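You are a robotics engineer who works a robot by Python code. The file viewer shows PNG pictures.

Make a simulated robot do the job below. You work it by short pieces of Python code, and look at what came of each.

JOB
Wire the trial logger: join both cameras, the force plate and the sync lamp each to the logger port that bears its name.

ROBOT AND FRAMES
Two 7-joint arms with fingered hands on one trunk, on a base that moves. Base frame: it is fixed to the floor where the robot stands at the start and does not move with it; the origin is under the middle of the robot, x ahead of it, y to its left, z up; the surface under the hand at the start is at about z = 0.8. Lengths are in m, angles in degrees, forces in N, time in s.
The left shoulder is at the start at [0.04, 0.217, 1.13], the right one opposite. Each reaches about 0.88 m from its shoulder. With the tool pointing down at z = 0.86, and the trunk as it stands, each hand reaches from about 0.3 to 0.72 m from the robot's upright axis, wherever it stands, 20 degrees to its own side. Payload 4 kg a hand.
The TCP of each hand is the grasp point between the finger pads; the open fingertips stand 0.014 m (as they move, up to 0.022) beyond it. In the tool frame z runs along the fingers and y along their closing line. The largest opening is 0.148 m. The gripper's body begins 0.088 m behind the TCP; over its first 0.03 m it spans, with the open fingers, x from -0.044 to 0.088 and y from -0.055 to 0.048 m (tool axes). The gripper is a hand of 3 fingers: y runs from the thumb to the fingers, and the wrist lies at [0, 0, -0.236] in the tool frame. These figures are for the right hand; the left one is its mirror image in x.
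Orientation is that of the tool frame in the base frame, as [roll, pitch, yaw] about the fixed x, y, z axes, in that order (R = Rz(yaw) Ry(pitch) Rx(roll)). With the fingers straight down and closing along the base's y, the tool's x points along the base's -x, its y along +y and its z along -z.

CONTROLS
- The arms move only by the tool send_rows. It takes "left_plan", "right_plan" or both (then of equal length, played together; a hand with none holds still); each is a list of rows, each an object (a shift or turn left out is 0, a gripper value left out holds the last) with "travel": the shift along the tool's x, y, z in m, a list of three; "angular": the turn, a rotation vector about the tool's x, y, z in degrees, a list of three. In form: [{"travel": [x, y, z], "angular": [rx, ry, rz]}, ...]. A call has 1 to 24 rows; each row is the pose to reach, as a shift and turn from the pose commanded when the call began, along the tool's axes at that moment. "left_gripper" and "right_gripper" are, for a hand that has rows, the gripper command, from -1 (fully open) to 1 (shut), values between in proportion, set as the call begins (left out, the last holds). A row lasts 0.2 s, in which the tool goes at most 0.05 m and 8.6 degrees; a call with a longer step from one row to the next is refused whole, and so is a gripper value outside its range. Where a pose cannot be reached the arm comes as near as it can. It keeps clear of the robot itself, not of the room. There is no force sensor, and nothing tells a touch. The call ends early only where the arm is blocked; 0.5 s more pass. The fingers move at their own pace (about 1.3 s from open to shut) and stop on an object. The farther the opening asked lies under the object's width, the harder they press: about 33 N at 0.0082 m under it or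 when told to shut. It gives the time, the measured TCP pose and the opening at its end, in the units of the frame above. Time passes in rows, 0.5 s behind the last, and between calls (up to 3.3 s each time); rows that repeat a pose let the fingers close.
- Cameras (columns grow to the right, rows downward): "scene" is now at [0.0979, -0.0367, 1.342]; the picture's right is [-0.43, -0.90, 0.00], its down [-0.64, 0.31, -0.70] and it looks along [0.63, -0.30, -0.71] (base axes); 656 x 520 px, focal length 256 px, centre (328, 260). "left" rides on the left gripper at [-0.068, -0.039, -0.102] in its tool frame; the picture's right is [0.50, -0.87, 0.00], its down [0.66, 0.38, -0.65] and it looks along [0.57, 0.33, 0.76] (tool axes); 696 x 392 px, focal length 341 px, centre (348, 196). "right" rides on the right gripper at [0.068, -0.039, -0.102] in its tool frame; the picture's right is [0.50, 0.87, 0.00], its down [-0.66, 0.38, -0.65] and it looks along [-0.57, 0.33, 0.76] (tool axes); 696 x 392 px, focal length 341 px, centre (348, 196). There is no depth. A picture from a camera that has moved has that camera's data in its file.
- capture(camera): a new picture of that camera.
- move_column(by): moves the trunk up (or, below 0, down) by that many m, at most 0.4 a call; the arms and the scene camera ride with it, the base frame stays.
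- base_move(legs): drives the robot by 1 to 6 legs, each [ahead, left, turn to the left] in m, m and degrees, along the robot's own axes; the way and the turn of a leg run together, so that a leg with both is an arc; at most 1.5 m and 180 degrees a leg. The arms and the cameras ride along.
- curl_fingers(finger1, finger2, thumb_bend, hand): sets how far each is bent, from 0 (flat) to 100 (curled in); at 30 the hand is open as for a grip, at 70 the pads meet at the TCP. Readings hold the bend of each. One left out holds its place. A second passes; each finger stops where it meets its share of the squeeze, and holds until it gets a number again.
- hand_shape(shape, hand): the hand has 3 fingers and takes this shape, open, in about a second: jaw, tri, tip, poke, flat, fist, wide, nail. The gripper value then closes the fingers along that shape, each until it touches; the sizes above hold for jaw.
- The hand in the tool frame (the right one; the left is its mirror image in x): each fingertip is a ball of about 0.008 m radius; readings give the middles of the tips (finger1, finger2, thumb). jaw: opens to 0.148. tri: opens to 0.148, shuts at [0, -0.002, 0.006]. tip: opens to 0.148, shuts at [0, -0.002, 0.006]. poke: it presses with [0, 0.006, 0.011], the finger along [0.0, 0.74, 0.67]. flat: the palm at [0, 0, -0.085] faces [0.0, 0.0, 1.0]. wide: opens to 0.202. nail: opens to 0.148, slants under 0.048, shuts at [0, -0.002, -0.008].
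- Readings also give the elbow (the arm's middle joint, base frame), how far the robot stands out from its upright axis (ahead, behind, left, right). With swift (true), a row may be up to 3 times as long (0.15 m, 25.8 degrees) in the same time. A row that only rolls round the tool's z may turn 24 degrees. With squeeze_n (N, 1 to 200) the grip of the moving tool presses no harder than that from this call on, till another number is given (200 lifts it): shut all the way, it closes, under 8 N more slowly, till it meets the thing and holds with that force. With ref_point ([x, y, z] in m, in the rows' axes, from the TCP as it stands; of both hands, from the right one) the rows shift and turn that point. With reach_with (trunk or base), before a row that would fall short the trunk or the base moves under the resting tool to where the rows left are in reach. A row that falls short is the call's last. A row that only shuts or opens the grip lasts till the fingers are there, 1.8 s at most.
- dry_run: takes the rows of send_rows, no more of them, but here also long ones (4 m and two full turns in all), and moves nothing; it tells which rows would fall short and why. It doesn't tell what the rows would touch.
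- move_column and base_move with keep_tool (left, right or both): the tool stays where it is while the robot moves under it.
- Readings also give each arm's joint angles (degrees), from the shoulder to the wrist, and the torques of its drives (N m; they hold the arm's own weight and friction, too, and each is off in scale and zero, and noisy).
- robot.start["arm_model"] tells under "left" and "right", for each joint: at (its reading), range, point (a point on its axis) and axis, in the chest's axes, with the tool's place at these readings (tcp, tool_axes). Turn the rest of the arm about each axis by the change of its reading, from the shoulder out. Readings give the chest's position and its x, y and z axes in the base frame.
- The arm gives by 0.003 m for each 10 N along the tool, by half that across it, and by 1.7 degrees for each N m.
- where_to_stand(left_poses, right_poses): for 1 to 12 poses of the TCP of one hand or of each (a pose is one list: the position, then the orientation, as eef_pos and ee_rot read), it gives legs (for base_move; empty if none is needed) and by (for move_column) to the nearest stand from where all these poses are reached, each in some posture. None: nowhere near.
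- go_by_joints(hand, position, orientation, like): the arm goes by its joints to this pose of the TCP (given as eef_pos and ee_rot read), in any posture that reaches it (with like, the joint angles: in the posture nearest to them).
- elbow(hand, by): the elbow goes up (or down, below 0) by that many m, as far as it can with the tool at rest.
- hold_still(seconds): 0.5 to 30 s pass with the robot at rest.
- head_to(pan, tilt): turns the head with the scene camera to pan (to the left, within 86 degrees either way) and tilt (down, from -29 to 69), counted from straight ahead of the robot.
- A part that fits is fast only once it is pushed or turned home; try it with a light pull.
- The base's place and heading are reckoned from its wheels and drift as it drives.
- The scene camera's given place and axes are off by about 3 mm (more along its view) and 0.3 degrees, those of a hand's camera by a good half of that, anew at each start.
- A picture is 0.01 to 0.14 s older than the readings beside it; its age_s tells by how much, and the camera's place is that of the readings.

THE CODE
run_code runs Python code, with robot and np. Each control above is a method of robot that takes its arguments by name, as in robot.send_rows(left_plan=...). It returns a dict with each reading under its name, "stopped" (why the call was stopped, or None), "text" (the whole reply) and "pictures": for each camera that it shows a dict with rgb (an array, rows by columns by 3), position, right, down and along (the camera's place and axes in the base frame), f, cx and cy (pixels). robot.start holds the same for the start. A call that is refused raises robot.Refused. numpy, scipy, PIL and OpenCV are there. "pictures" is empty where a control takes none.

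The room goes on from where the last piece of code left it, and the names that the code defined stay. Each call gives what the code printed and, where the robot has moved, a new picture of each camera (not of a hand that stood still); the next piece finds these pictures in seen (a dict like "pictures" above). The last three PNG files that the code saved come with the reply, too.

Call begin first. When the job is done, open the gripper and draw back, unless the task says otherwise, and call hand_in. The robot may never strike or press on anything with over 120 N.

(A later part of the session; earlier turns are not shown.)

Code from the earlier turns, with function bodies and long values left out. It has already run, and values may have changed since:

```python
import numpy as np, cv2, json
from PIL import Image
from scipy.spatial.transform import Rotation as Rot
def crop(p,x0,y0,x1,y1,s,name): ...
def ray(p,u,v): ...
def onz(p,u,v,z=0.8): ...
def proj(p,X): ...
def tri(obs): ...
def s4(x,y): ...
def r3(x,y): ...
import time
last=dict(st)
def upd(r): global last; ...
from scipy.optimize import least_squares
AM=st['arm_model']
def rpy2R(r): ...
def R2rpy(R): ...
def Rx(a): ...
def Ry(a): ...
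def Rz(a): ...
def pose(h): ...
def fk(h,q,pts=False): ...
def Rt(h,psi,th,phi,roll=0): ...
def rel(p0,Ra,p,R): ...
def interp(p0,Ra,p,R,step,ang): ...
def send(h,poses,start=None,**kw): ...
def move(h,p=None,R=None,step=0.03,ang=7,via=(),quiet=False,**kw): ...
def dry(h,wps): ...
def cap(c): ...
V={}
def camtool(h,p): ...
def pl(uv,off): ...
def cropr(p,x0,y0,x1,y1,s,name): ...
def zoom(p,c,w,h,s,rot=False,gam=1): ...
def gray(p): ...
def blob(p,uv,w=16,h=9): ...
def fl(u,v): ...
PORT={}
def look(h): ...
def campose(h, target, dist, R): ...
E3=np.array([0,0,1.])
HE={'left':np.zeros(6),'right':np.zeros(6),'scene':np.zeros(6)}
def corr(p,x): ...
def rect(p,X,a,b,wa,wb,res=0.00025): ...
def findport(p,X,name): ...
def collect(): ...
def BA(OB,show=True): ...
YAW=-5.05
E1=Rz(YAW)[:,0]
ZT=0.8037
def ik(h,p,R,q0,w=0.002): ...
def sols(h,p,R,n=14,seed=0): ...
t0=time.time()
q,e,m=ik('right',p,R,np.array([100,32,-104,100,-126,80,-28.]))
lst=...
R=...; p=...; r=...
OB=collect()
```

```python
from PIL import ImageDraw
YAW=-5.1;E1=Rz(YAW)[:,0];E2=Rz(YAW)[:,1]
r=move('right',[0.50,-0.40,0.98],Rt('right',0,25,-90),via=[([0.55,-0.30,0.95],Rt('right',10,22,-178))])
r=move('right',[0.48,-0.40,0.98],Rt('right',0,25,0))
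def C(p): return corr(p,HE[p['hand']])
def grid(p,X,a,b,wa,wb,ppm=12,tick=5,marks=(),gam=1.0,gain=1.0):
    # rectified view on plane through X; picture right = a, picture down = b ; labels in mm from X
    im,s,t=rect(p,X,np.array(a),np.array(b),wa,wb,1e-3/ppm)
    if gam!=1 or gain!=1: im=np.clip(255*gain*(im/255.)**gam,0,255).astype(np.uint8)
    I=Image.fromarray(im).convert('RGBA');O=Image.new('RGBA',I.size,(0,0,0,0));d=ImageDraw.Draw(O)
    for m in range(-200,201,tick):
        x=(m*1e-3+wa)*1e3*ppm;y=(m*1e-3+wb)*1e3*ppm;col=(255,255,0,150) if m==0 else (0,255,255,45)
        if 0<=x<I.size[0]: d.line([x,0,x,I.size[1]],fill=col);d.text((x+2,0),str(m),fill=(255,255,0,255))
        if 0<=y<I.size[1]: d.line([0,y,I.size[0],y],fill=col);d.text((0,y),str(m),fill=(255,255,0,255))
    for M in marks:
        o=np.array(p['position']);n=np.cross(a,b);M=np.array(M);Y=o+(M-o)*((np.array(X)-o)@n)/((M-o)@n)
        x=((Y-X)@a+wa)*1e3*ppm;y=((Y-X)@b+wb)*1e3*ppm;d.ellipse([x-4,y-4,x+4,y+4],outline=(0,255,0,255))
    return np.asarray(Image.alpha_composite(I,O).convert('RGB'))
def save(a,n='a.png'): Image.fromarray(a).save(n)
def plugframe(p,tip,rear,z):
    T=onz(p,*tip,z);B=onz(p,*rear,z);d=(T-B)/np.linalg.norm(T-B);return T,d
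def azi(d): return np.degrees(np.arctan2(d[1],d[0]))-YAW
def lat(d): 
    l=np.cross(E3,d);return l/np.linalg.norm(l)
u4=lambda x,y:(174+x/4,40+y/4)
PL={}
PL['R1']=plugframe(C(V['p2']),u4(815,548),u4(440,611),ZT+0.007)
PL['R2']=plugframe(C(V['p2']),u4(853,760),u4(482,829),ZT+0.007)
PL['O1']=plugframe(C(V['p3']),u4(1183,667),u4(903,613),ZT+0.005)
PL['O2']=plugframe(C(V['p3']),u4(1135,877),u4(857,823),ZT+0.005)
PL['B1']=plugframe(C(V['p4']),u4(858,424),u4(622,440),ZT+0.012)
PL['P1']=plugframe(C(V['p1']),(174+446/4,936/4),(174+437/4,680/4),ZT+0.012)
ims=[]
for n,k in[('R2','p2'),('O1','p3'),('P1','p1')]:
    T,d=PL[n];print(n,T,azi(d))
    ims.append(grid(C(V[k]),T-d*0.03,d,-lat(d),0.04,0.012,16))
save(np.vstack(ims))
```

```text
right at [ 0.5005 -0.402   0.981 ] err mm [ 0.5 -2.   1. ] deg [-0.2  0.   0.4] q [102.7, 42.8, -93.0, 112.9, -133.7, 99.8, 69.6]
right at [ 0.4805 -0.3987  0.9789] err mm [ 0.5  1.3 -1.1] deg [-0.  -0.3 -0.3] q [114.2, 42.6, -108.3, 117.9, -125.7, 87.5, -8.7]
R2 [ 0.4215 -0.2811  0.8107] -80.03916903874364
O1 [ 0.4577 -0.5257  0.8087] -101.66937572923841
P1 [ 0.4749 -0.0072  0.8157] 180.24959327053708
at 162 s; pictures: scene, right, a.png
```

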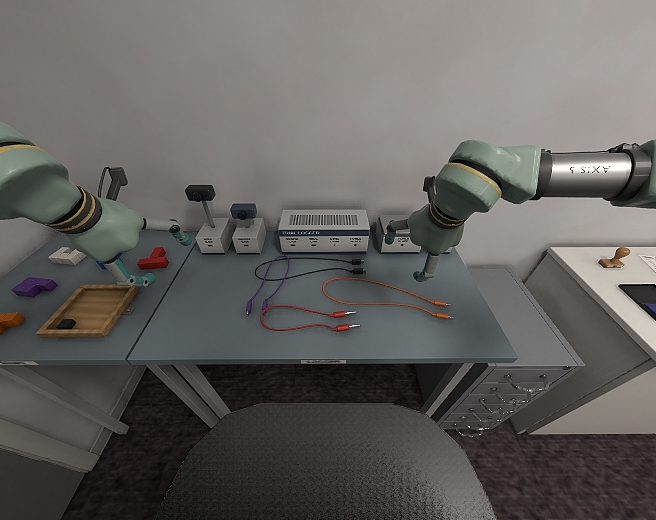

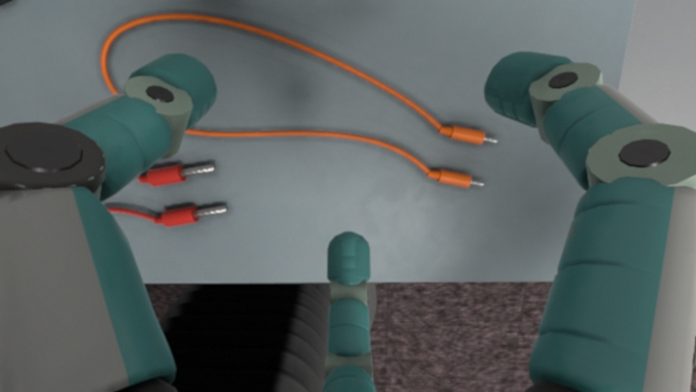

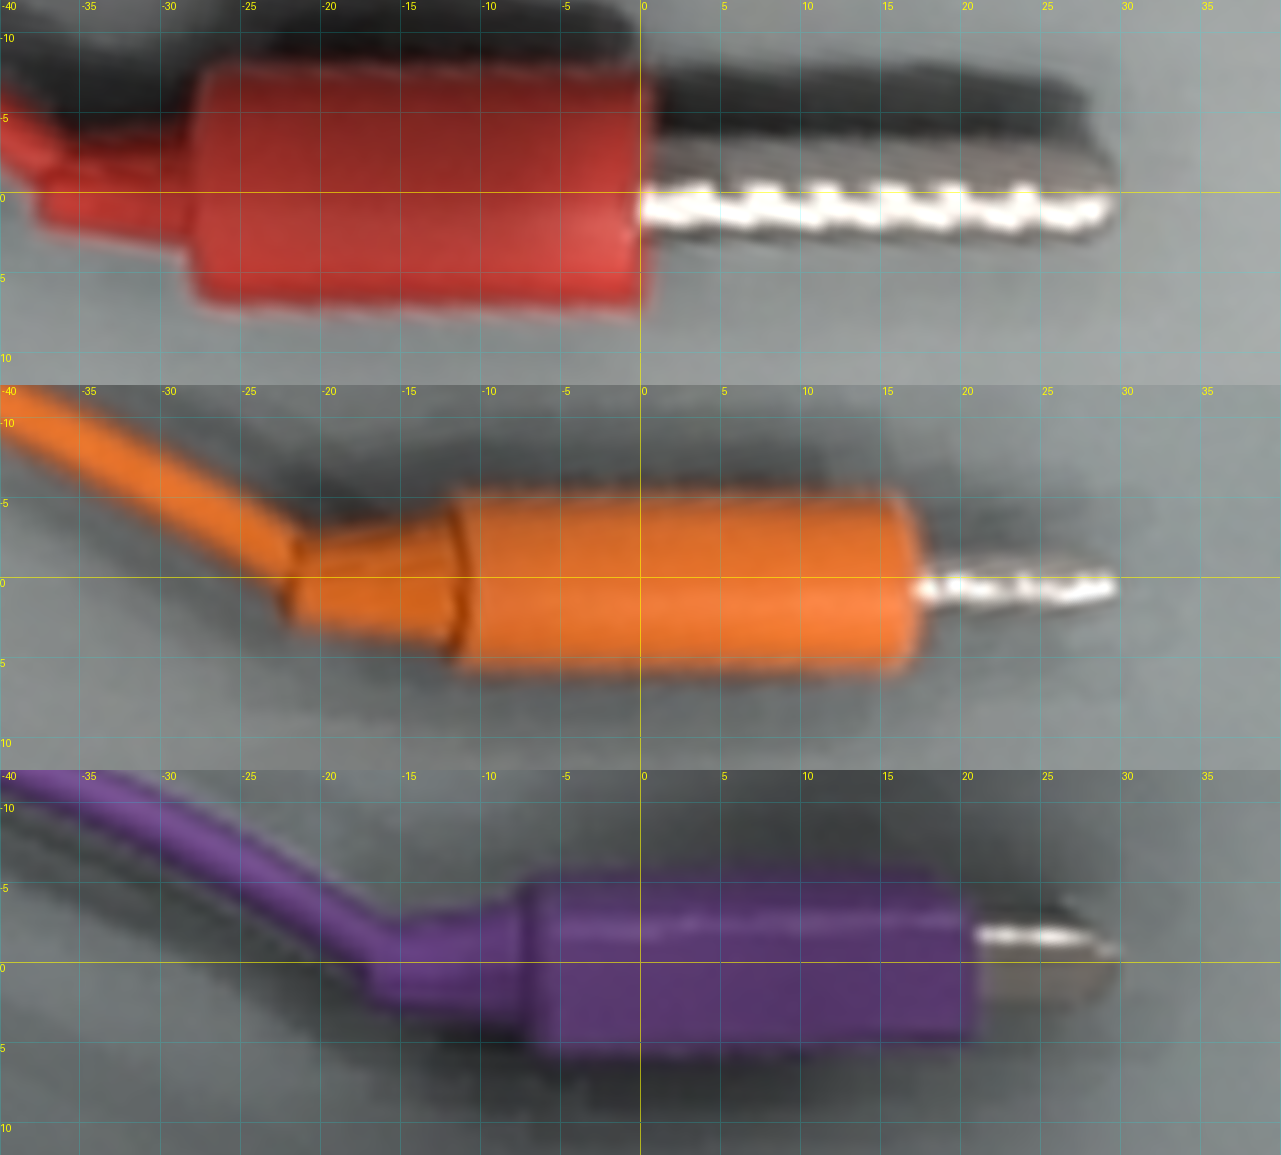

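```python
FT={'right':np.array([.866,-.5,0]),'left':np.array([-.866,-.5,0])}
def pinchpt(h,w): return FT[h]*((w/2+0.008)/0.866/2)+np.array([0,0,0.006])
def tipsw(h):
    p,R=pose(h);return np.array(last[h+'_fingertips'])@R.T+p
def curl(h,f1=None,f2=None,th=None):
    kw={k:v for k,v in dict(finger1=f1,finger2=f2,thumb_bend=th).items() if v is not None}
    r=upd(robot.curl_fingers(hand=h,**kw));T=np.array(r[h+'_fingertips']);l=np.cross([0,0,1],FT[h])
    print('bend',r[h+'_bend'],'fwd/lat/z',np.round(np.stack([T@FT[h],T@l,T[:,2]],1)*1e3,1).tolist());return r
curl('right',40,100,40)
curl('right',61,None,61)
T,d=PL['R2'];G=T-d*(0.030+0.017);G[2]=ZT+0.0085
R=Rt('right',azi(d),25,0);pg=G-R@pinchpt('right',0.015)
dry('right',[(pg+[0,0,0.1],R),(pg,R)])
r=move('right',pg+[0,0,0.04],R,via=[(pg+[0,0,0.10],R)])
p=look('right');save(grid(C(p),T-d*0.03,d,-lat(d),0.045,0.035,12))
```

```text
bend [40.0, 88.0, 42.0] fwd/lat/z [[32.1, 55.4, 6.4], [15.0, -0.2, -24.0], [31.9, -54.2, 5.9]]
bend [61.0, 100.0, 63.0] fwd/lat/z [[13.2, 21.6, 6.4], [19.3, -0.1, -45.8], [8.2, -14.9, -0.2]]
every row is in reach
right fingertips at the last pose, as now bent (base frame): [[0.395, -0.24, 0.814], [0.415, -0.223, 0.864], [0.43, -0.23, 0.817]]
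right at [ 0.4132 -0.2233  0.8529] err mm [-3.4  0.4 -1. ] deg [0.1 0.3 0.3] q [95.2, 1.1, -106.3, 94.8, -131.2, 121.3, 70.3]
at 169 s; pictures: scene, right, a.png
```

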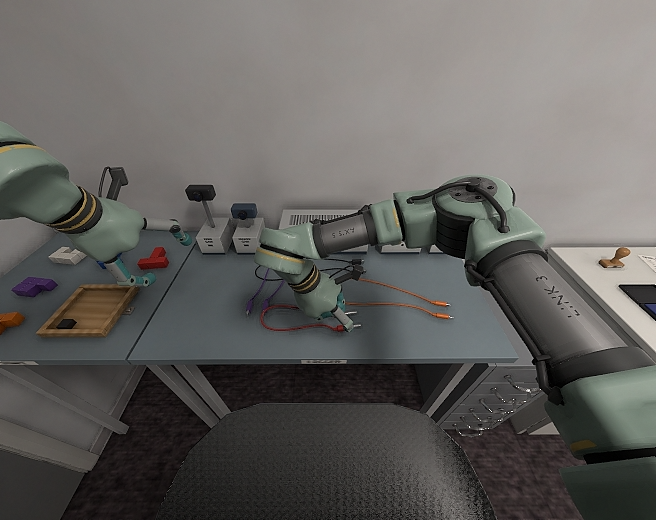

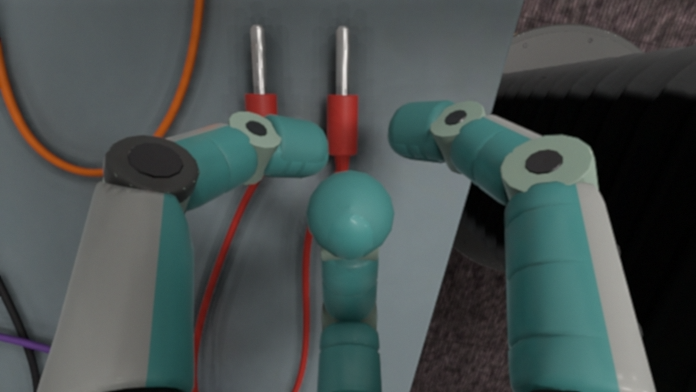

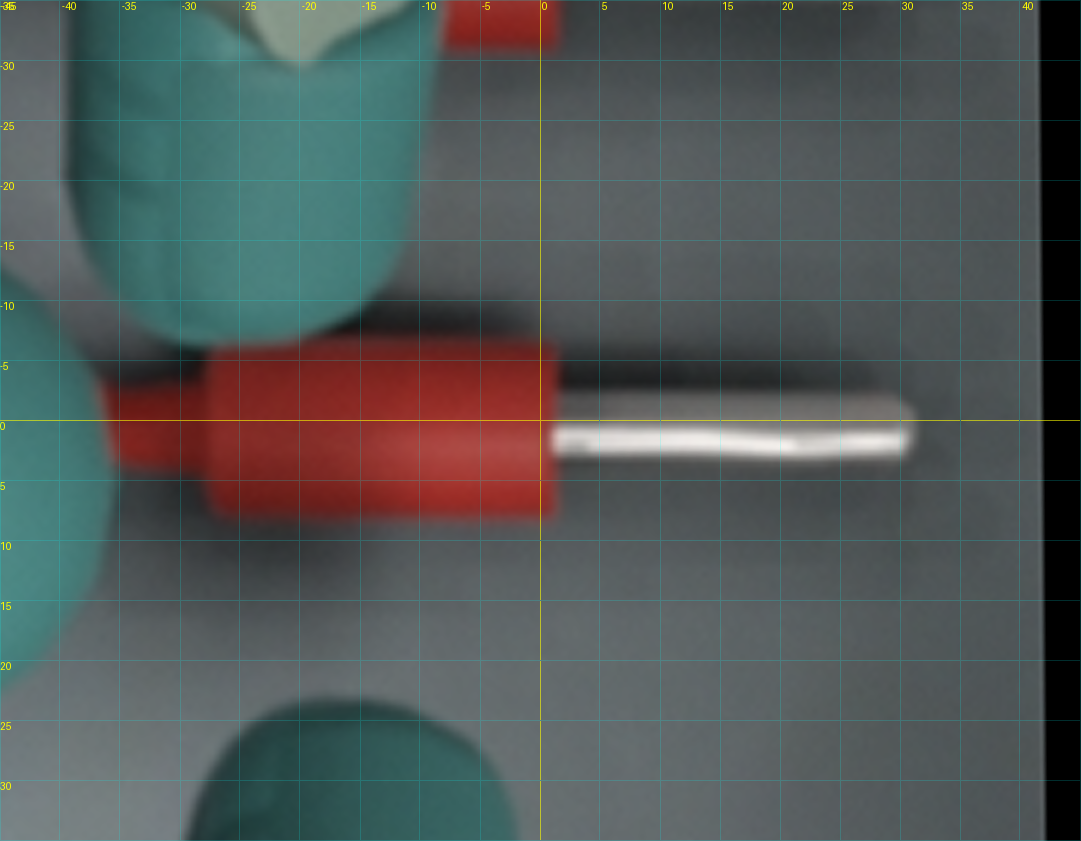

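```python
print(last['right_fingertips'],last['right_bend'])
for b in [61,45,45,50,55,58,61,64,67,70,55]:
    print(b,end=' ');curl('right',None,None,b)
for b in [55,58,61,64,67,70,61]:
    print(b,end=' ');curl('right',b,None,None)
```

```text
[[0.0222, 0.0121, 0.0064], [0.0167, -0.0097, -0.0458], [0.0001, -0.0179, -0.0005]] [61.0, 100.0, 62.0]
61 bend [61.0, 100.0, 62.0] fwd/lat/z [[13.2, 21.6, 6.4], [19.3, -0.1, -45.8], [9.0, -15.5, -0.5]]
45 bend [61.0, 100.0, 39.0] fwd/lat/z [[13.2, 21.6, 6.4], [19.3, -0.1, -45.8], [21.6, -38.6, 0.4]]
45 bend [61.0, 100.0, 40.0] fwd/lat/z [[13.2, 21.6, 6.4], [19.3, -0.1, -45.8], [21.6, -38.6, 0.4]]
50 bend [61.0, 100.0, 42.0] fwd/lat/z [[13.2, 21.6, 6.4], [19.3, -0.1, -45.8], [17.4, -30.4, -0.8]]
55 bend [61.0, 100.0, 57.0] fwd/lat/z [[13.2, 21.6, 6.4], [19.3, -0.1, -45.8], [13.7, -22.8, -0.4]]
58 bend [61.0, 100.0, 58.0] fwd/lat/z [[13.2, 21.6, 6.4], [19.3, -0.1, -45.8], [11.5, -20.5, -1.5]]
61 bend [61.0, 100.0, 62.0] fwd/lat/z [[13.2, 21.6, 6.4], [19.3, -0.1, -45.8], [8.1, -14.8, -0.5]]
64 bend [61.0, 100.0, 65.0] fwd/lat/z [[13.2, 21.6, 6.4], [19.3, -0.1, -45.8], [6.4, -10.6, -0.2]]
67 bend [61.0, 100.0, 68.0] fwd/lat/z [[13.2, 21.6, 6.4], [19.3, -0.1, -45.8], [3.3, -7.9, 1.8]]
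70 bend [61.0, 100.0, 73.0] fwd/lat/z [[13.2, 21.6, 6.4], [19.3, -0.1, -45.8], [2.6, -3.1, 1.8]]
55 bend [61.0, 100.0, 41.0] fwd/lat/z [[13.2, 21.6, 6.4], [19.3, -0.1, -45.8], [13.9, -24.4, 0.4]]
55 bend [55.0, 100.0, 41.0] fwd/lat/z [[17.5, 31.5, 5.3], [19.3, -0.1, -45.8], [13.9, -24.4, 0.4]]
58 bend [57.0, 100.0, 41.0] fwd/lat/z [[16.5, 27.8, 6.6], [19.3, -0.1, -45.8], [13.9, -24.4, 0.4]]
61 bend [61.0, 100.0, 57.0] fwd/lat/z [[12.7, 21.6, 5.9], [19.3, -0.1, -45.8], [13.9, -24.4, 0.4]]
64 bend [64.0, 100.0, 57.0] fwd/lat/z [[9.8, 17.3, 6.3], [19.3, -0.1, -45.8], [13.9, -24.4, 0.4]]
67 bend [67.0, 100.0, 57.0] fwd/lat/z [[6.9, 12.0, 5.7], [19.3, -0.1, -45.8], [13.9, -24.4, 0.4]]
70 bend [70.0, 100.0, 57.0] fwd/lat/z [[4.7, 6.4, 6.4], [19.3, -0.1, -45.8], [13.9, -24.4, 0.4]]
61 bend [61.0, 100.0, 57.0] fwd/lat/z [[12.1, 21.4, 6.7], [19.3, -0.1, -45.8], [13.9, -24.4, 0.4]]
at 186 s; pictures: scene, right
```

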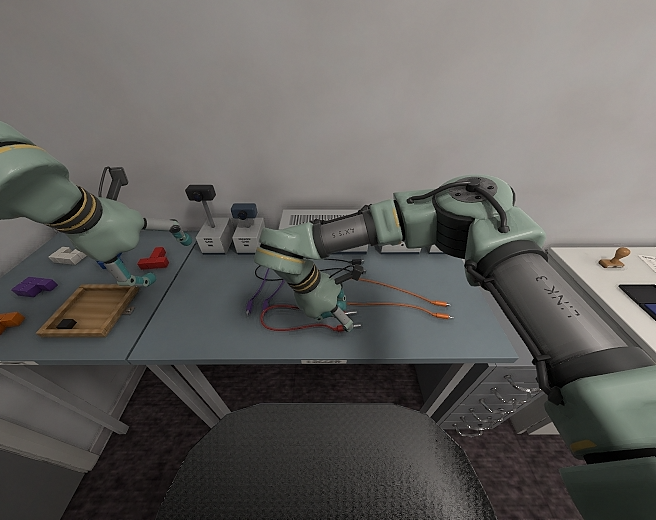

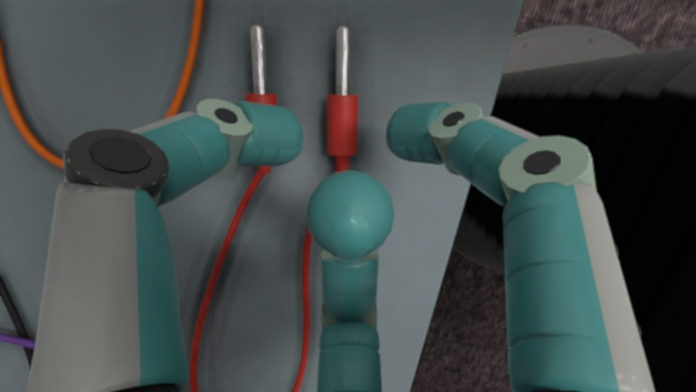

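```python
def pframe(f1,th,h):
    # pinch frame in tool axes: x forward, y left, z up (for hand upright)
    y=np.array(f1)-np.array(th);y/=np.linalg.norm(y)
    up=np.array([0,0,-1.]);x=FT[h]-y*(FT[h]@y)
    z=up-y*(up@y);z/=np.linalg.norm(z)
    x=np.cross(y,z)
    if x@FT[h]<0:y=-y;x=-x
    return (np.array(f1)+np.array(th))/2,np.stack([x,y,z],1)
def nomtips(h,w):
    rho=np.sqrt((w+0.015)**2-0.0065**2)/2/0.866
    sx=1 if h=='right' else -1
    return np.array([sx*.866*rho,.5*rho,0.0062]),np.array([0,-rho,-0.0003])
def gpose(h,G,psi,th,w,roll=0):
    c,F=pframe(*nomtips(h,w),h)
    R=Rz(psi+YAW)@Rx(roll)@Ry(-th)@F.T
    return np.array(G)-R@c,R
curl('right',61,None,57)
T,d=PL['R2'];T=T+d*0.001-lat(d)*0.0007;G=T-d*(0.030+0.017);G[2]=ZT+0.0085
pg,R=gpose('right',G,azi(d),25,0.015)
r=move('right',pg+[0,0,0.02],R,step=0.01)
p=look('right');print(tipsw('right')-G)
tw=tipsw('right')
save(grid(C(p),T-d*0.03,d,-lat(d),0.045,0.035,12,marks=[tw[0],tw[2]]))
```

```text
bend [61.0, 100.0, 58.0] fwd/lat/z [[12.1, 21.4, 6.7], [19.3, -0.1, -45.8], [12.6, -22.0, 1.0]]
right at [ 0.4179 -0.2271  0.8316] err mm [ 1.1 -0.7  0.4] deg [-0.1 -0.  -0. ] q [92.2, -1.6, -108.8, 79.8, -123.8, 123.5, 59.5]
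[[-0.0204 -0.0054  0.0229]
 [ 0.0107  0.0106  0.0682]
 [ 0.0233 -0.0037  0.0196]]
at 188 s; pictures: scene, right, a.png
```

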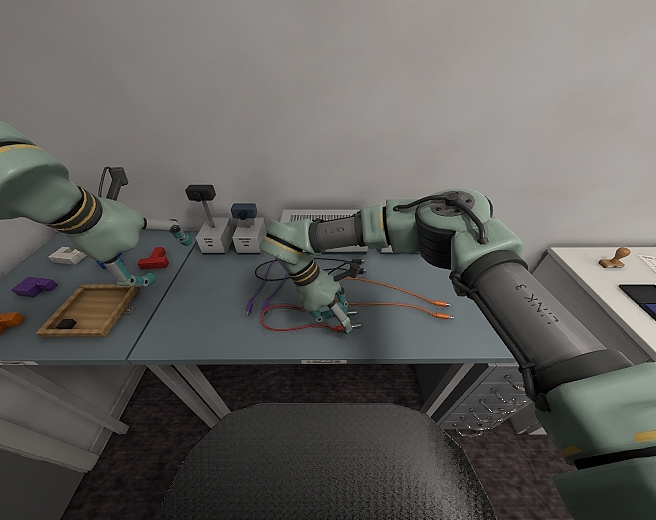

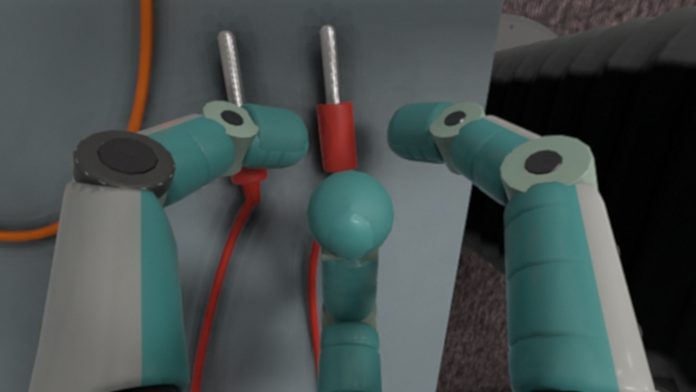

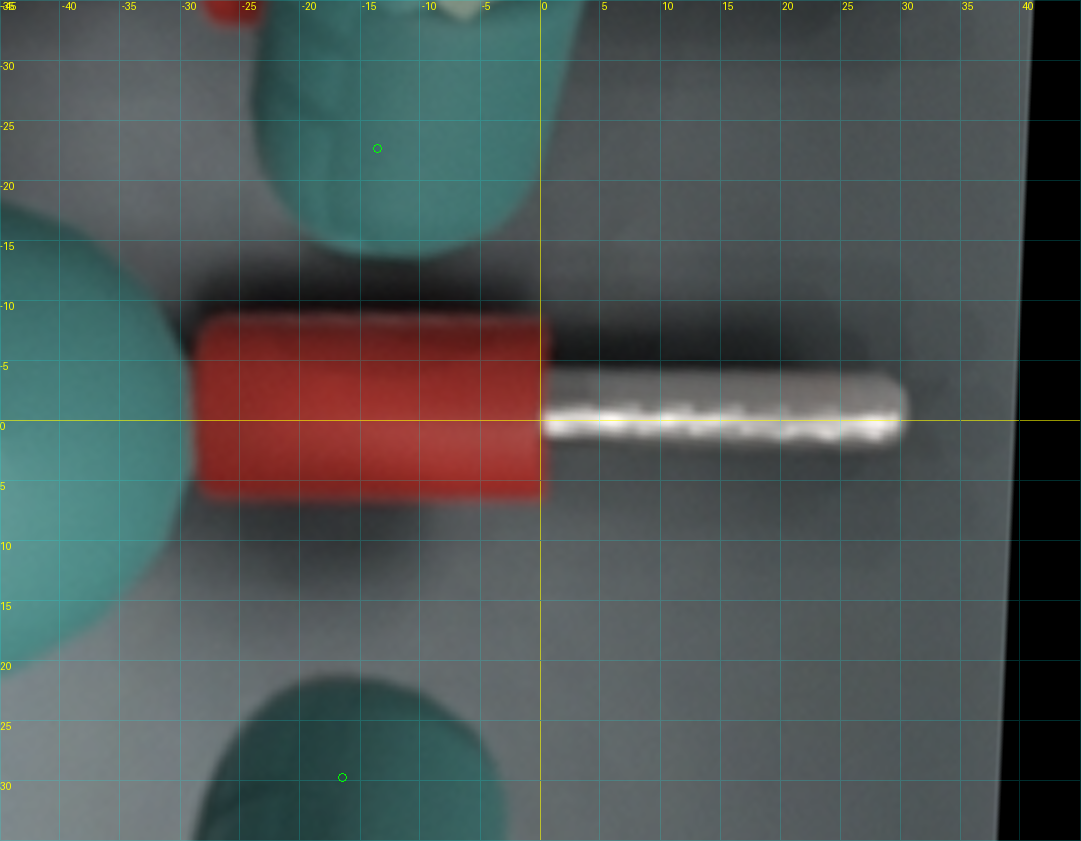

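```python
def shift(h,dv,step=0.005,rot=None,about=None,ang=4,hold=0,**kw):
    p0,Ra=pose(h);dv=np.array(dv,float)
    if rot is None: poses=interp(p0,Ra,p0+dv,Ra,step,ang)
    else:
        rv=np.radians(rot);c=p0 if about is None else np.array(about)
        n=max(1,int(np.ceil(max((np.linalg.norm(dv)+np.linalg.norm(np.cross(rv,p0-c)))/step,np.linalg.norm(rot)/ang))))
        poses=[]
        for k in range(1,n+1):
            Q=Rot.from_rotvec(rv*k/n).as_matrix();poses.append((c+Q@(p0-c)+dv*k/n,Q@Ra))
    return send(h,poses+[poses[-1]]*hold,**kw)
shift('right',[0,0,-0.020],step=0.004,squeeze_n=25)
print(tipsw('right')-G,last['right_fingertips'])
p1=look('right')
curl('right',76,None,76)
p2=look('right');print(tipsw('right')-G,last['right_grip_width'],last['right_fingertips'])
save(np.hstack([zoom(p1,(348,120),110,110,3),zoom(p2,(348,120),110,110,3)]))
```

```text
[[-0.0182 -0.0053  0.0041]
 [ 0.0128  0.0108  0.0494]
 [ 0.0251 -0.0021  0.0044]] [[0.0212, 0.0125, 0.0067], [0.0167, -0.0097, -0.0458], [0.0006, -0.0246, -0.0027]]
bend [66.0, 100.0, 72.0] fwd/lat/z [[-2.2, 20.7, 4.2], [19.3, -0.1, -45.8], [0.6, -1.5, -0.2]]
[[-0.0187  0.0086  0.0023]
 [ 0.0123  0.0105  0.0516]
 [ 0.0035  0.0073  0.0026]] 0.0078 [[0.0084, 0.019, 0.0042], [0.0167, -0.0097, -0.0458], [0.0001, -0.0012, 0.0005]]
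at 192 s; pictures: scene, right, a.png
```

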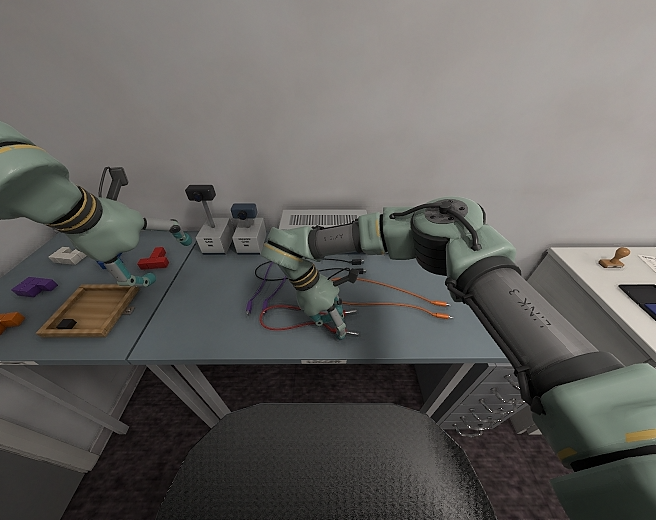

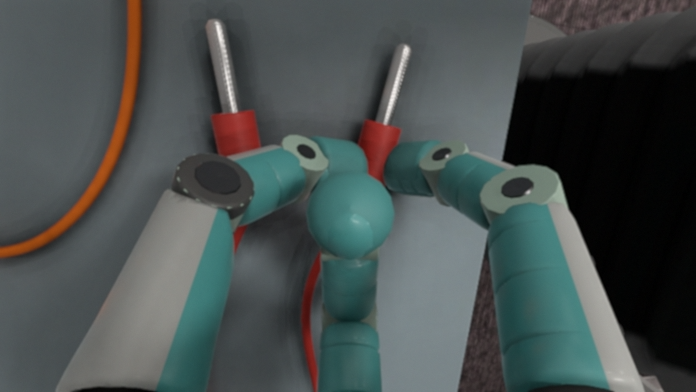

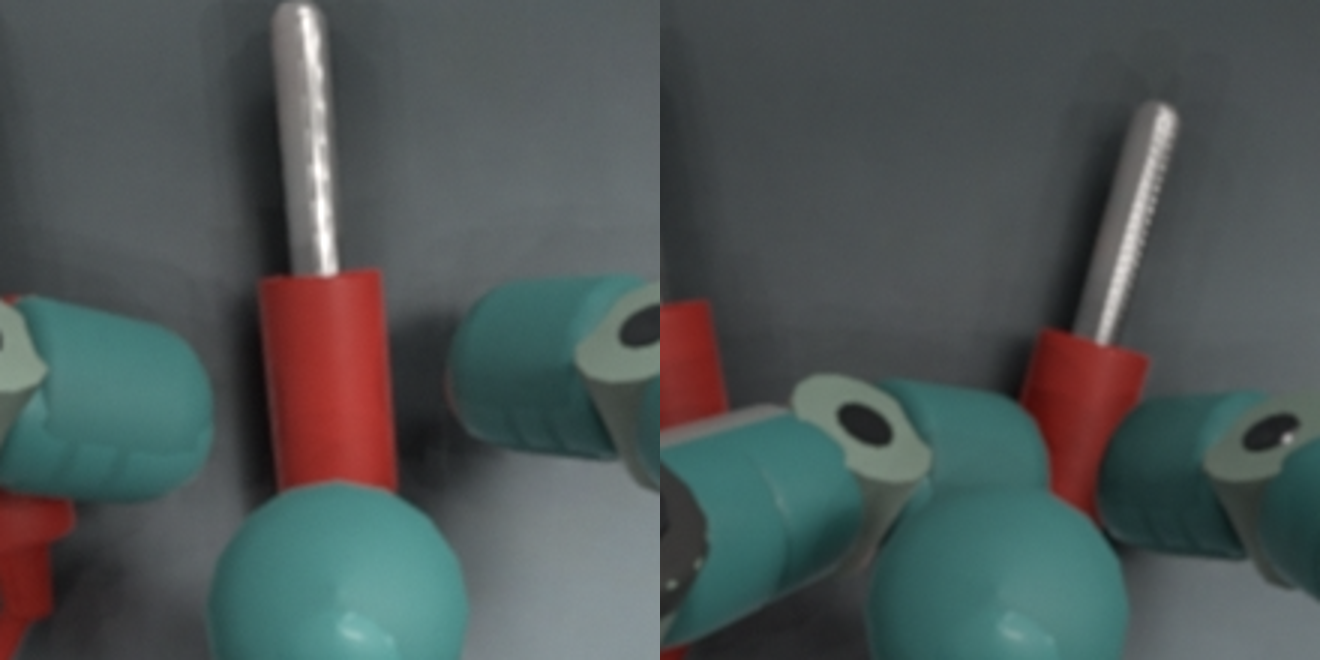

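```python
curl('left',42,48,42)
dry('left',[([0.42,0.08,0.96],Rt('left',-40,25,90)),([0.39,0.0,0.87],Rt('left',-75,28,178))])
r=move('left',[0.39,0.0,0.87],Rt('left',-75,28,178),via=[([0.42,0.08,0.96],Rt('left',-40,25,90))])
p=look('left');tw=tipsw('right')
save(grid(C(p),G,-lat(d),-E3,0.06,0.04,10,marks=[tw[0],tw[2]]))
```

```text
bend [42.0, 48.0, 43.0] fwd/lat/z [[30.1, -51.5, 6.3], [-48.4, -0.4, 7.0], [30.0, 51.7, 5.2]]
every row is in reach
left fingertips at the last pose, as now bent (base frame): [[0.334, 0.016, 0.849], [0.395, -0.045, 0.887], [0.437, 0.031, 0.851]]
left at [0.3872 0.0005 0.8684] err mm [-2.8  0.5 -1.6] deg [0.  0.4 0.3] q [100.6, 64.5, -112.4, 129.2, -104.0, 58.3, 89.5]
at 199 s; pictures: scene, left, a.png
```

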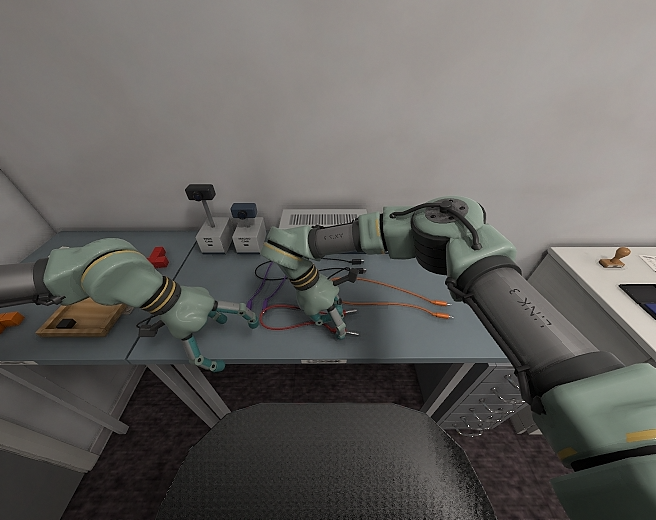

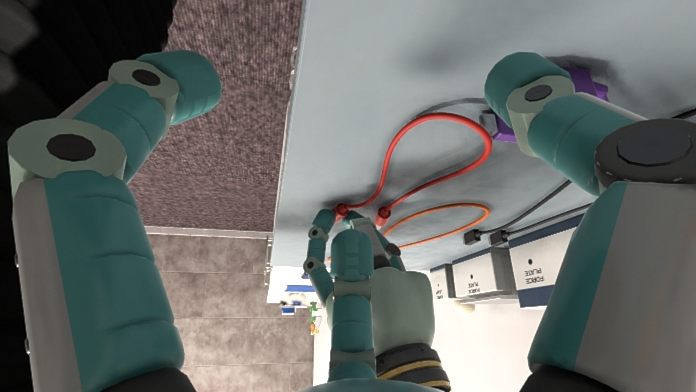

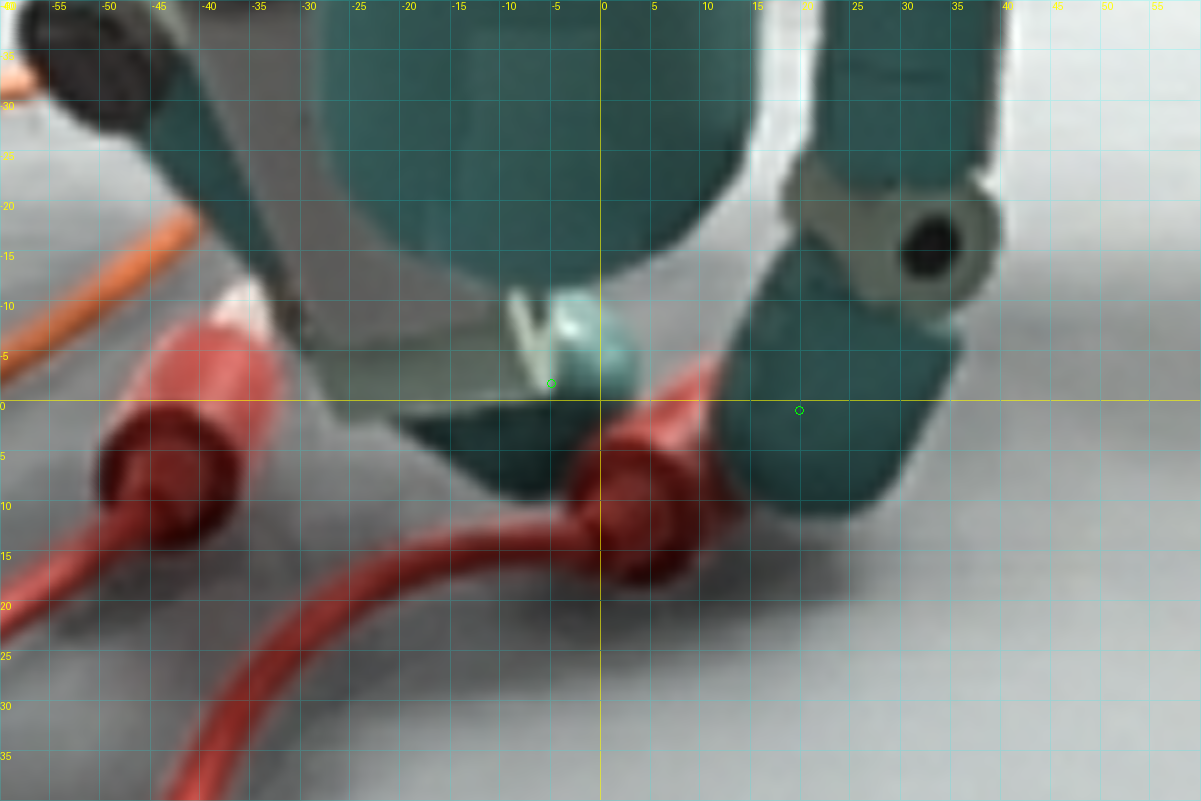

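```python
curl('right',60,None,61)
shift('right',[0,0,0.05],step=0.01)
p=look('right')
print(last['right_joint torques'])
```

```text
bend [60.0, 100.0, 62.0] fwd/lat/z [[12.9, 23.1, 5.8], [19.3, -0.1, -45.8], [8.3, -14.5, 0.0]]
[25.12, 0.05, 6.68, -0.82, 0.12, 0.53, -0.04]
at 202 s; pictures: scene, right
```

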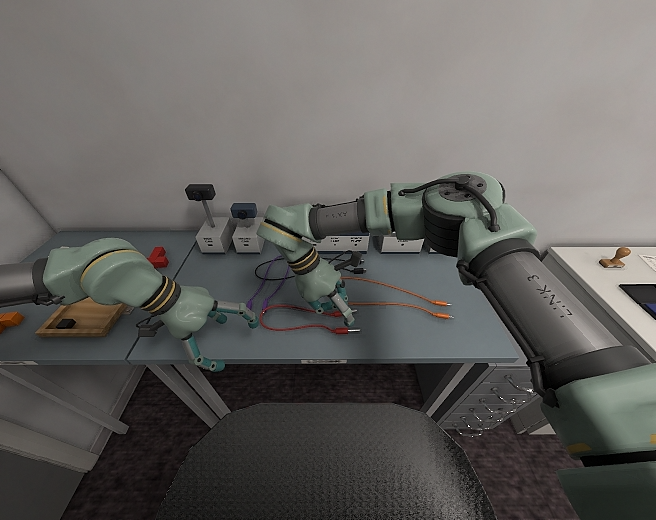

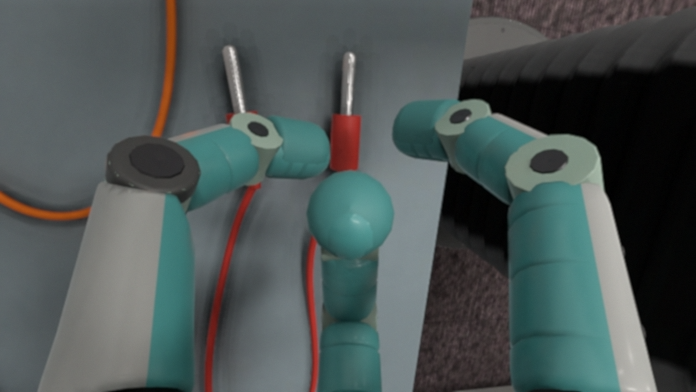

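```python
FW=np.array([0,1.,0])
def curl(h,f1=None,f2=None,th=None,quiet=False):
    kw={k:v for k,v in dict(finger1=f1,finger2=f2,thumb_bend=th).items() if v is not None}
    r=upd(robot.curl_fingers(hand=h,**kw))
    if not quiet: print('bend',r[h+'_bend'],'tips',np.round(np.array(r[h+'_fingertips'])*1e3,1).tolist())
    return r
def RB(h,psi,th,roll=0): return Rt(h,psi,th,120 if h=='right' else -120,roll)
def RC(h,psi,th,roll=0): return Rt(h,psi,th,-60 if h=='right' else 60,roll)
shift('right',[0,0,0.03],step=0.02)
curl('right',45,45,45);curl('right',None,45,None);curl('right',None,None,100);curl('right',None,None,100);curl('right',62,62,None)
R=RB('right',-80,25);c=np.array([0,0.011,0.006])
G=np.array([0.395,-0.365,ZT+0.02])
r=move('right',G-R@c,R,via=[(G-R@c+[0,0,0.06],R)],step=0.02)
for i in range(9):
    shift('right',[0,0,-0.002])
    print(i,np.round((tipsw('right')[:,2]-ZT)*1e3,1),np.round(np.array(last['right_fingertips'][:2])*1e3,1).tolist(),round((pose('right')[0][2]-ZT)*1e3,1),last['right_joint torques'])
```

```text
bend [45.0, 72.0, 43.0] tips [[46.4, 27.1, 6.6], [-9.9, 5.5, -6.6], [-0.2, -41.1, -1.1]]
bend [45.0, 45.0, 45.0] tips [[46.4, 27.1, 6.6], [-45.8, 26.9, 6.6], [0.3, -54.7, 5.8]]
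bend [45.0, 45.0, 86.0] tips [[46.4, 27.1, 6.6], [-47.2, 26.8, 6.2], [-0.2, 18.1, -21.2]]
bend [45.0, 45.0, 100.0] tips [[46.4, 27.1, 6.6], [-47.2, 26.8, 6.2], [0.1, 27.1, -42.3]]
bend [61.0, 61.0, 100.0] tips [[22.0, 12.1, 5.6], [-21.1, 11.9, 6.0], [0.1, 28.5, -39.1]]
right at [ 0.3936 -0.3506  0.8234] err mm [-0.3  1.9 -1.1] deg [ 0.2  0.1 -0.1] q [103.9, 15.1, -124.6, 111.6, -121.4, 97.6, -37.0]
0 [16.3 16.1 64.3] [[19.7, 10.6, 6.2], [-20.4, 10.8, 6.5]] 17.5 [22.66, -0.54, 5.68, -0.64, -0.12, 0.28, 0.11]
1 [14.7 14.5 62.7] [[19.7, 10.6, 6.2], [-20.4, 10.8, 6.5]] 15.9 [22.71, 0.39, 5.67, -0.38, -0.1, 0.36, 0.04]
2 [12.8 12.6 60.8] [[19.7, 10.6, 6.2], [-20.4, 10.8, 6.5]] 14.0 [22.87, 0.66, 5.62, -0.34, -0.11, 0.26, 0.0]
3 [10.3 10.1 58.7] [[19.7, 10.6, 6.2], [-20.4, 10.8, 6.5]] 11.5 [22.45, -0.32, 5.6, -0.61, -0.13, 0.25, 0.05]
4 [ 9.1  8.9 57.5] [[19.7, 10.6, 6.2], [-20.4, 10.8, 6.5]] 10.3 [23.01, -0.1, 5.77, -0.45, -0.08, 0.38, 0.03]
5 [ 8.2  8.  56.6] [[19.7, 10.6, 6.2], [-20.4, 10.8, 6.5]] 9.4 [22.55, -0.29, 5.55, -0.46, -0.13, 0.21, 0.06]
6 [ 6.5  6.9 53.5] [[19.5, 11.8, 6.4], [-20.1, 11.7, 6.0]] 7.4 [21.51, -0.82, 5.27, -0.55, -0.14, 0.03, 0.03]
7 [ 6.   6.  52.6] [[18.1, 11.8, 6.1], [-20.1, 11.7, 6.0]] 6.5 [19.45, -0.41, 4.61, -0.33, -0.19, -0.63, 0.07]
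8 [ 5.9  5.6 52.6] [[18.1, 11.8, 6.1], [-18.8, 11.9, 6.5]] 6.4 [17.53, -0.48, 4.04, -0.57, -0.29, -1.11, 0.04]
at 219 s; pictures: scene, right
```

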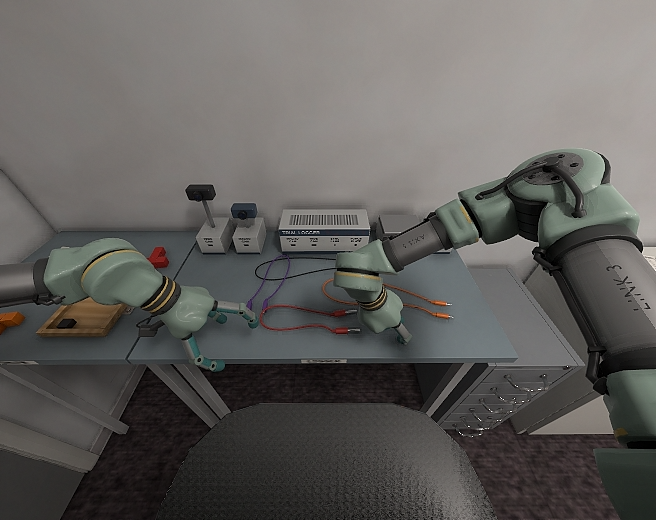

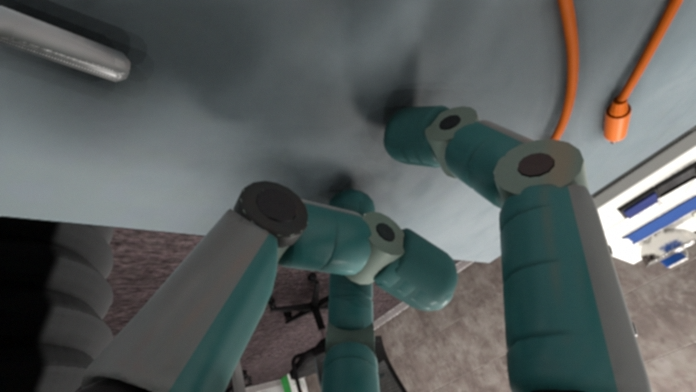

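```python
ZT=0.8030
shift('right',[0,0,0.05],step=0.01)
pc=C(p);T,d=plugframe(pc,(349,52),(345,170),ZT+0.0075);print(T,azi(d))
def pc_t(w): return np.array([0,(w/2+0.008)*0.577,0.006])
G=T-d*0.047;G[2]=ZT+0.008
R=RB('right',azi(d),25)
r=move('right',G-R@pc_t(0.015)+[0,0,0.025],R,step=0.02,via=[(G-R@pc_t(0.015)+[0,0,0.05],R)])
p=look('right');tw=tipsw('right')
save(grid(C(p),T-d*0.03,d,-lat(d),0.045,0.035,12,marks=[tw[0],tw[1]]))
```

```text
[ 0.4074 -0.2791  0.8105] -87.54682128786794
right at [ 0.4096 -0.222   0.8362] err mm [-0.4 -0.5 -1.5] deg [ 0.3  0.1 -0.1] q [101.7, -2.9, -117.6, 91.9, -112.4, 104.6, -36.2]
at 223 s; pictures: scene, right, a.png
```

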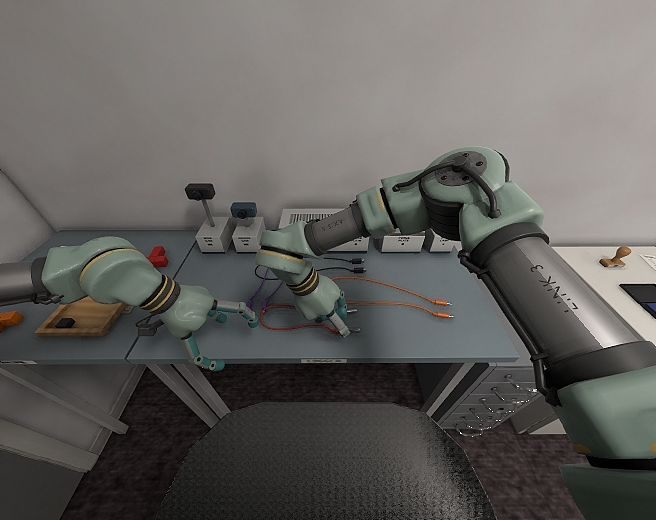

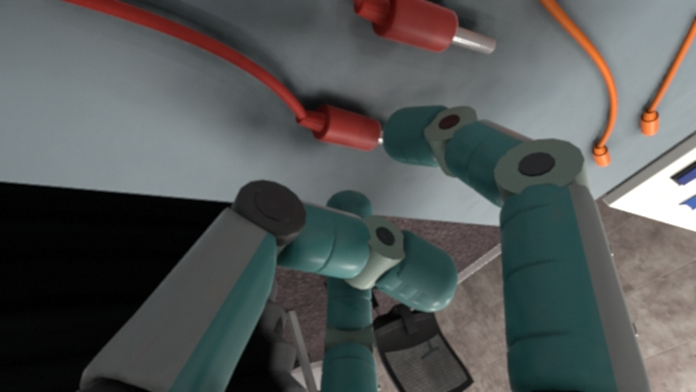

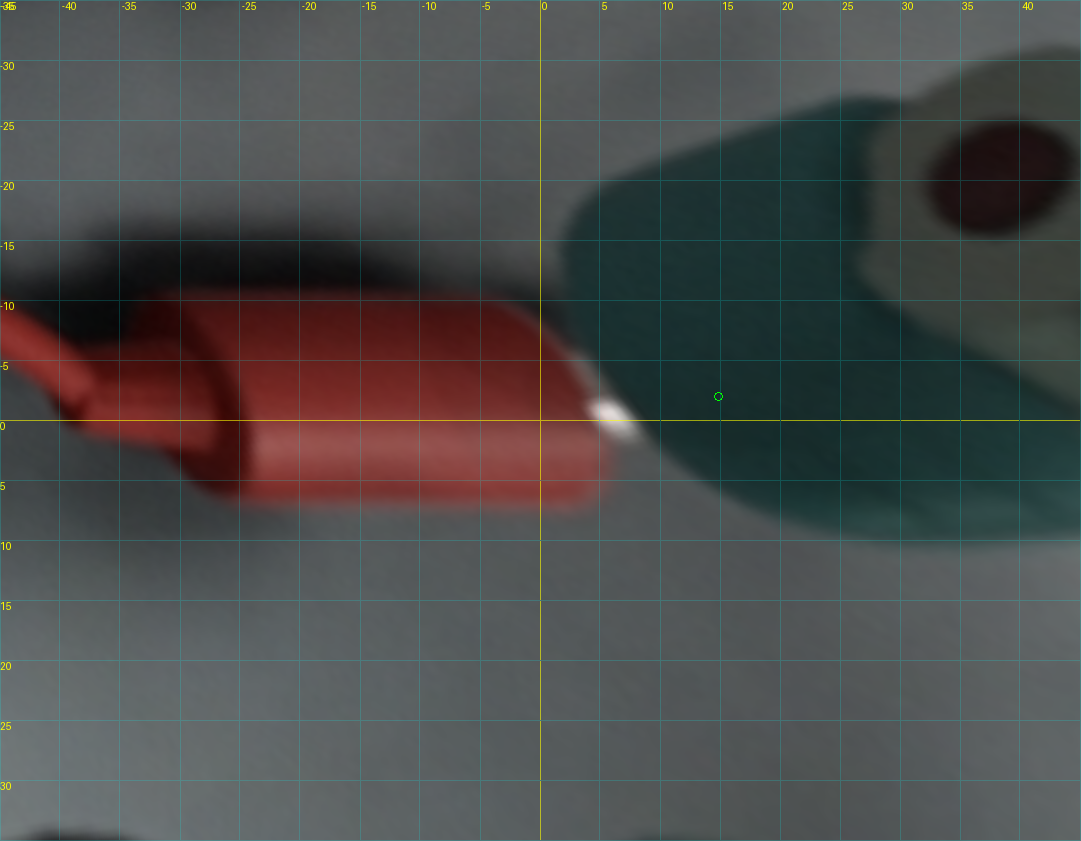

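```python
def stat(h,tag=''):
    print(tag,'tip z',np.round((tipsw(h)[:,2]-ZT)*1e3,1),'tips',np.round(np.array(last[h+'_fingertips'])*1e3,1).tolist(),'tau',last[h+'_joint torques'])
G=G+lat(d)*0.0015
mid=tipsw('right')[:2].mean(0);dv=G+d*0.001-mid;dv[2]=ZT+0.0070-mid[2];print(dv)
shift('right',[dv[0],dv[1],-0.005]);stat('right')
shift('right',[0,0,dv[2]+0.005],step=0.004,squeeze_n=14);stat('right')
p1=look('right')
curl('right',74,74,None);p2=look('right');stat('right')
save(np.hstack([zoom(p1,(368,160),110,90,3),zoom(p2,(368,160),110,90,3)]))
```

```text
[ 0.003   0.0017 -0.0255]
 tip z [27.6 27.2 75.9] tips [[18.1, 11.8, 6.1], [-20.3, 10.9, 6.2], [0.3, 29.0, -39.2]] tau [23.26, 0.58, 6.02, -1.32, -0.1, 0.24, 0.02]
 tip z [ 7.5  7.1 55. ] tips [[18.1, 11.8, 6.1], [-20.3, 10.9, 6.2], [0.4, 29.1, -38.2]] tau [23.74, 0.81, 6.08, -0.77, -0.05, 0.31, 0.02]
bend [67.0, 66.0, 100.0] tips [[13.4, 5.9, 4.9], [-13.0, 7.5, 5.2], [-1.2, 28.9, -37.4]]
 tip z [ 7.3  7.7 55.4] tips [[13.4, 5.9, 4.9], [-13.0, 7.5, 5.2], [-1.2, 28.9, -37.4]] tau [22.02, 0.13, 5.96, -0.92, -0.06, -0.27, -0.04]
at 227 s; pictures: scene, right, a.png
```

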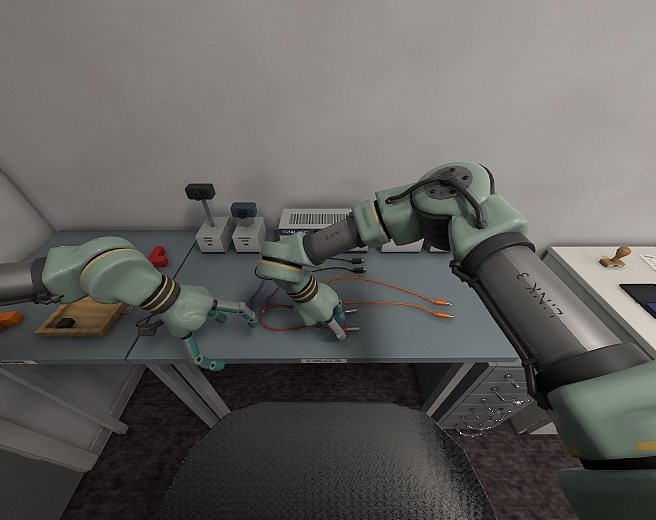

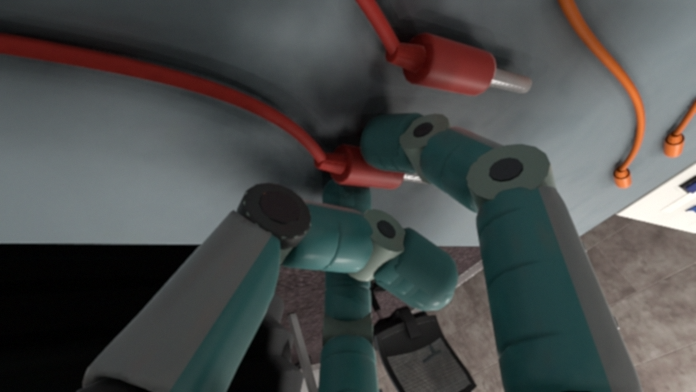

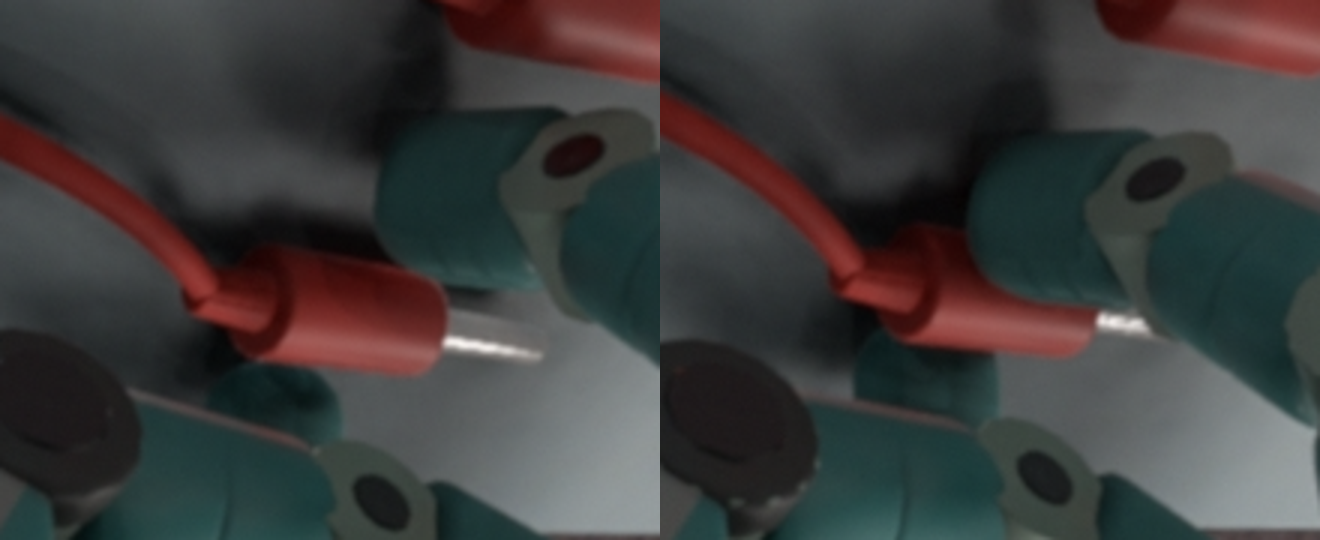

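```python
shift('right',[0,0,0.05],step=0.008);stat('right')
p2=look('right');p3=look('left');tw=tipsw('right');m=tw[:2].mean(0)
save(np.hstack([zoom(p2,(368,160),110,90,3),zoom(p3,proj(C(p3),m),55,45,6,True)]))
```

```text
tip z [ 56.9  56.6 107.6] tips [[7.8, 3.9, 4.0], [-8.7, 3.2, 4.0], [0.1, 27.2, -41.1]] tau [23.5, 1.87, 5.83, -1.41, -0.05, 0.38, 0.0]
at 230 s; pictures: scene, right, a.png
```

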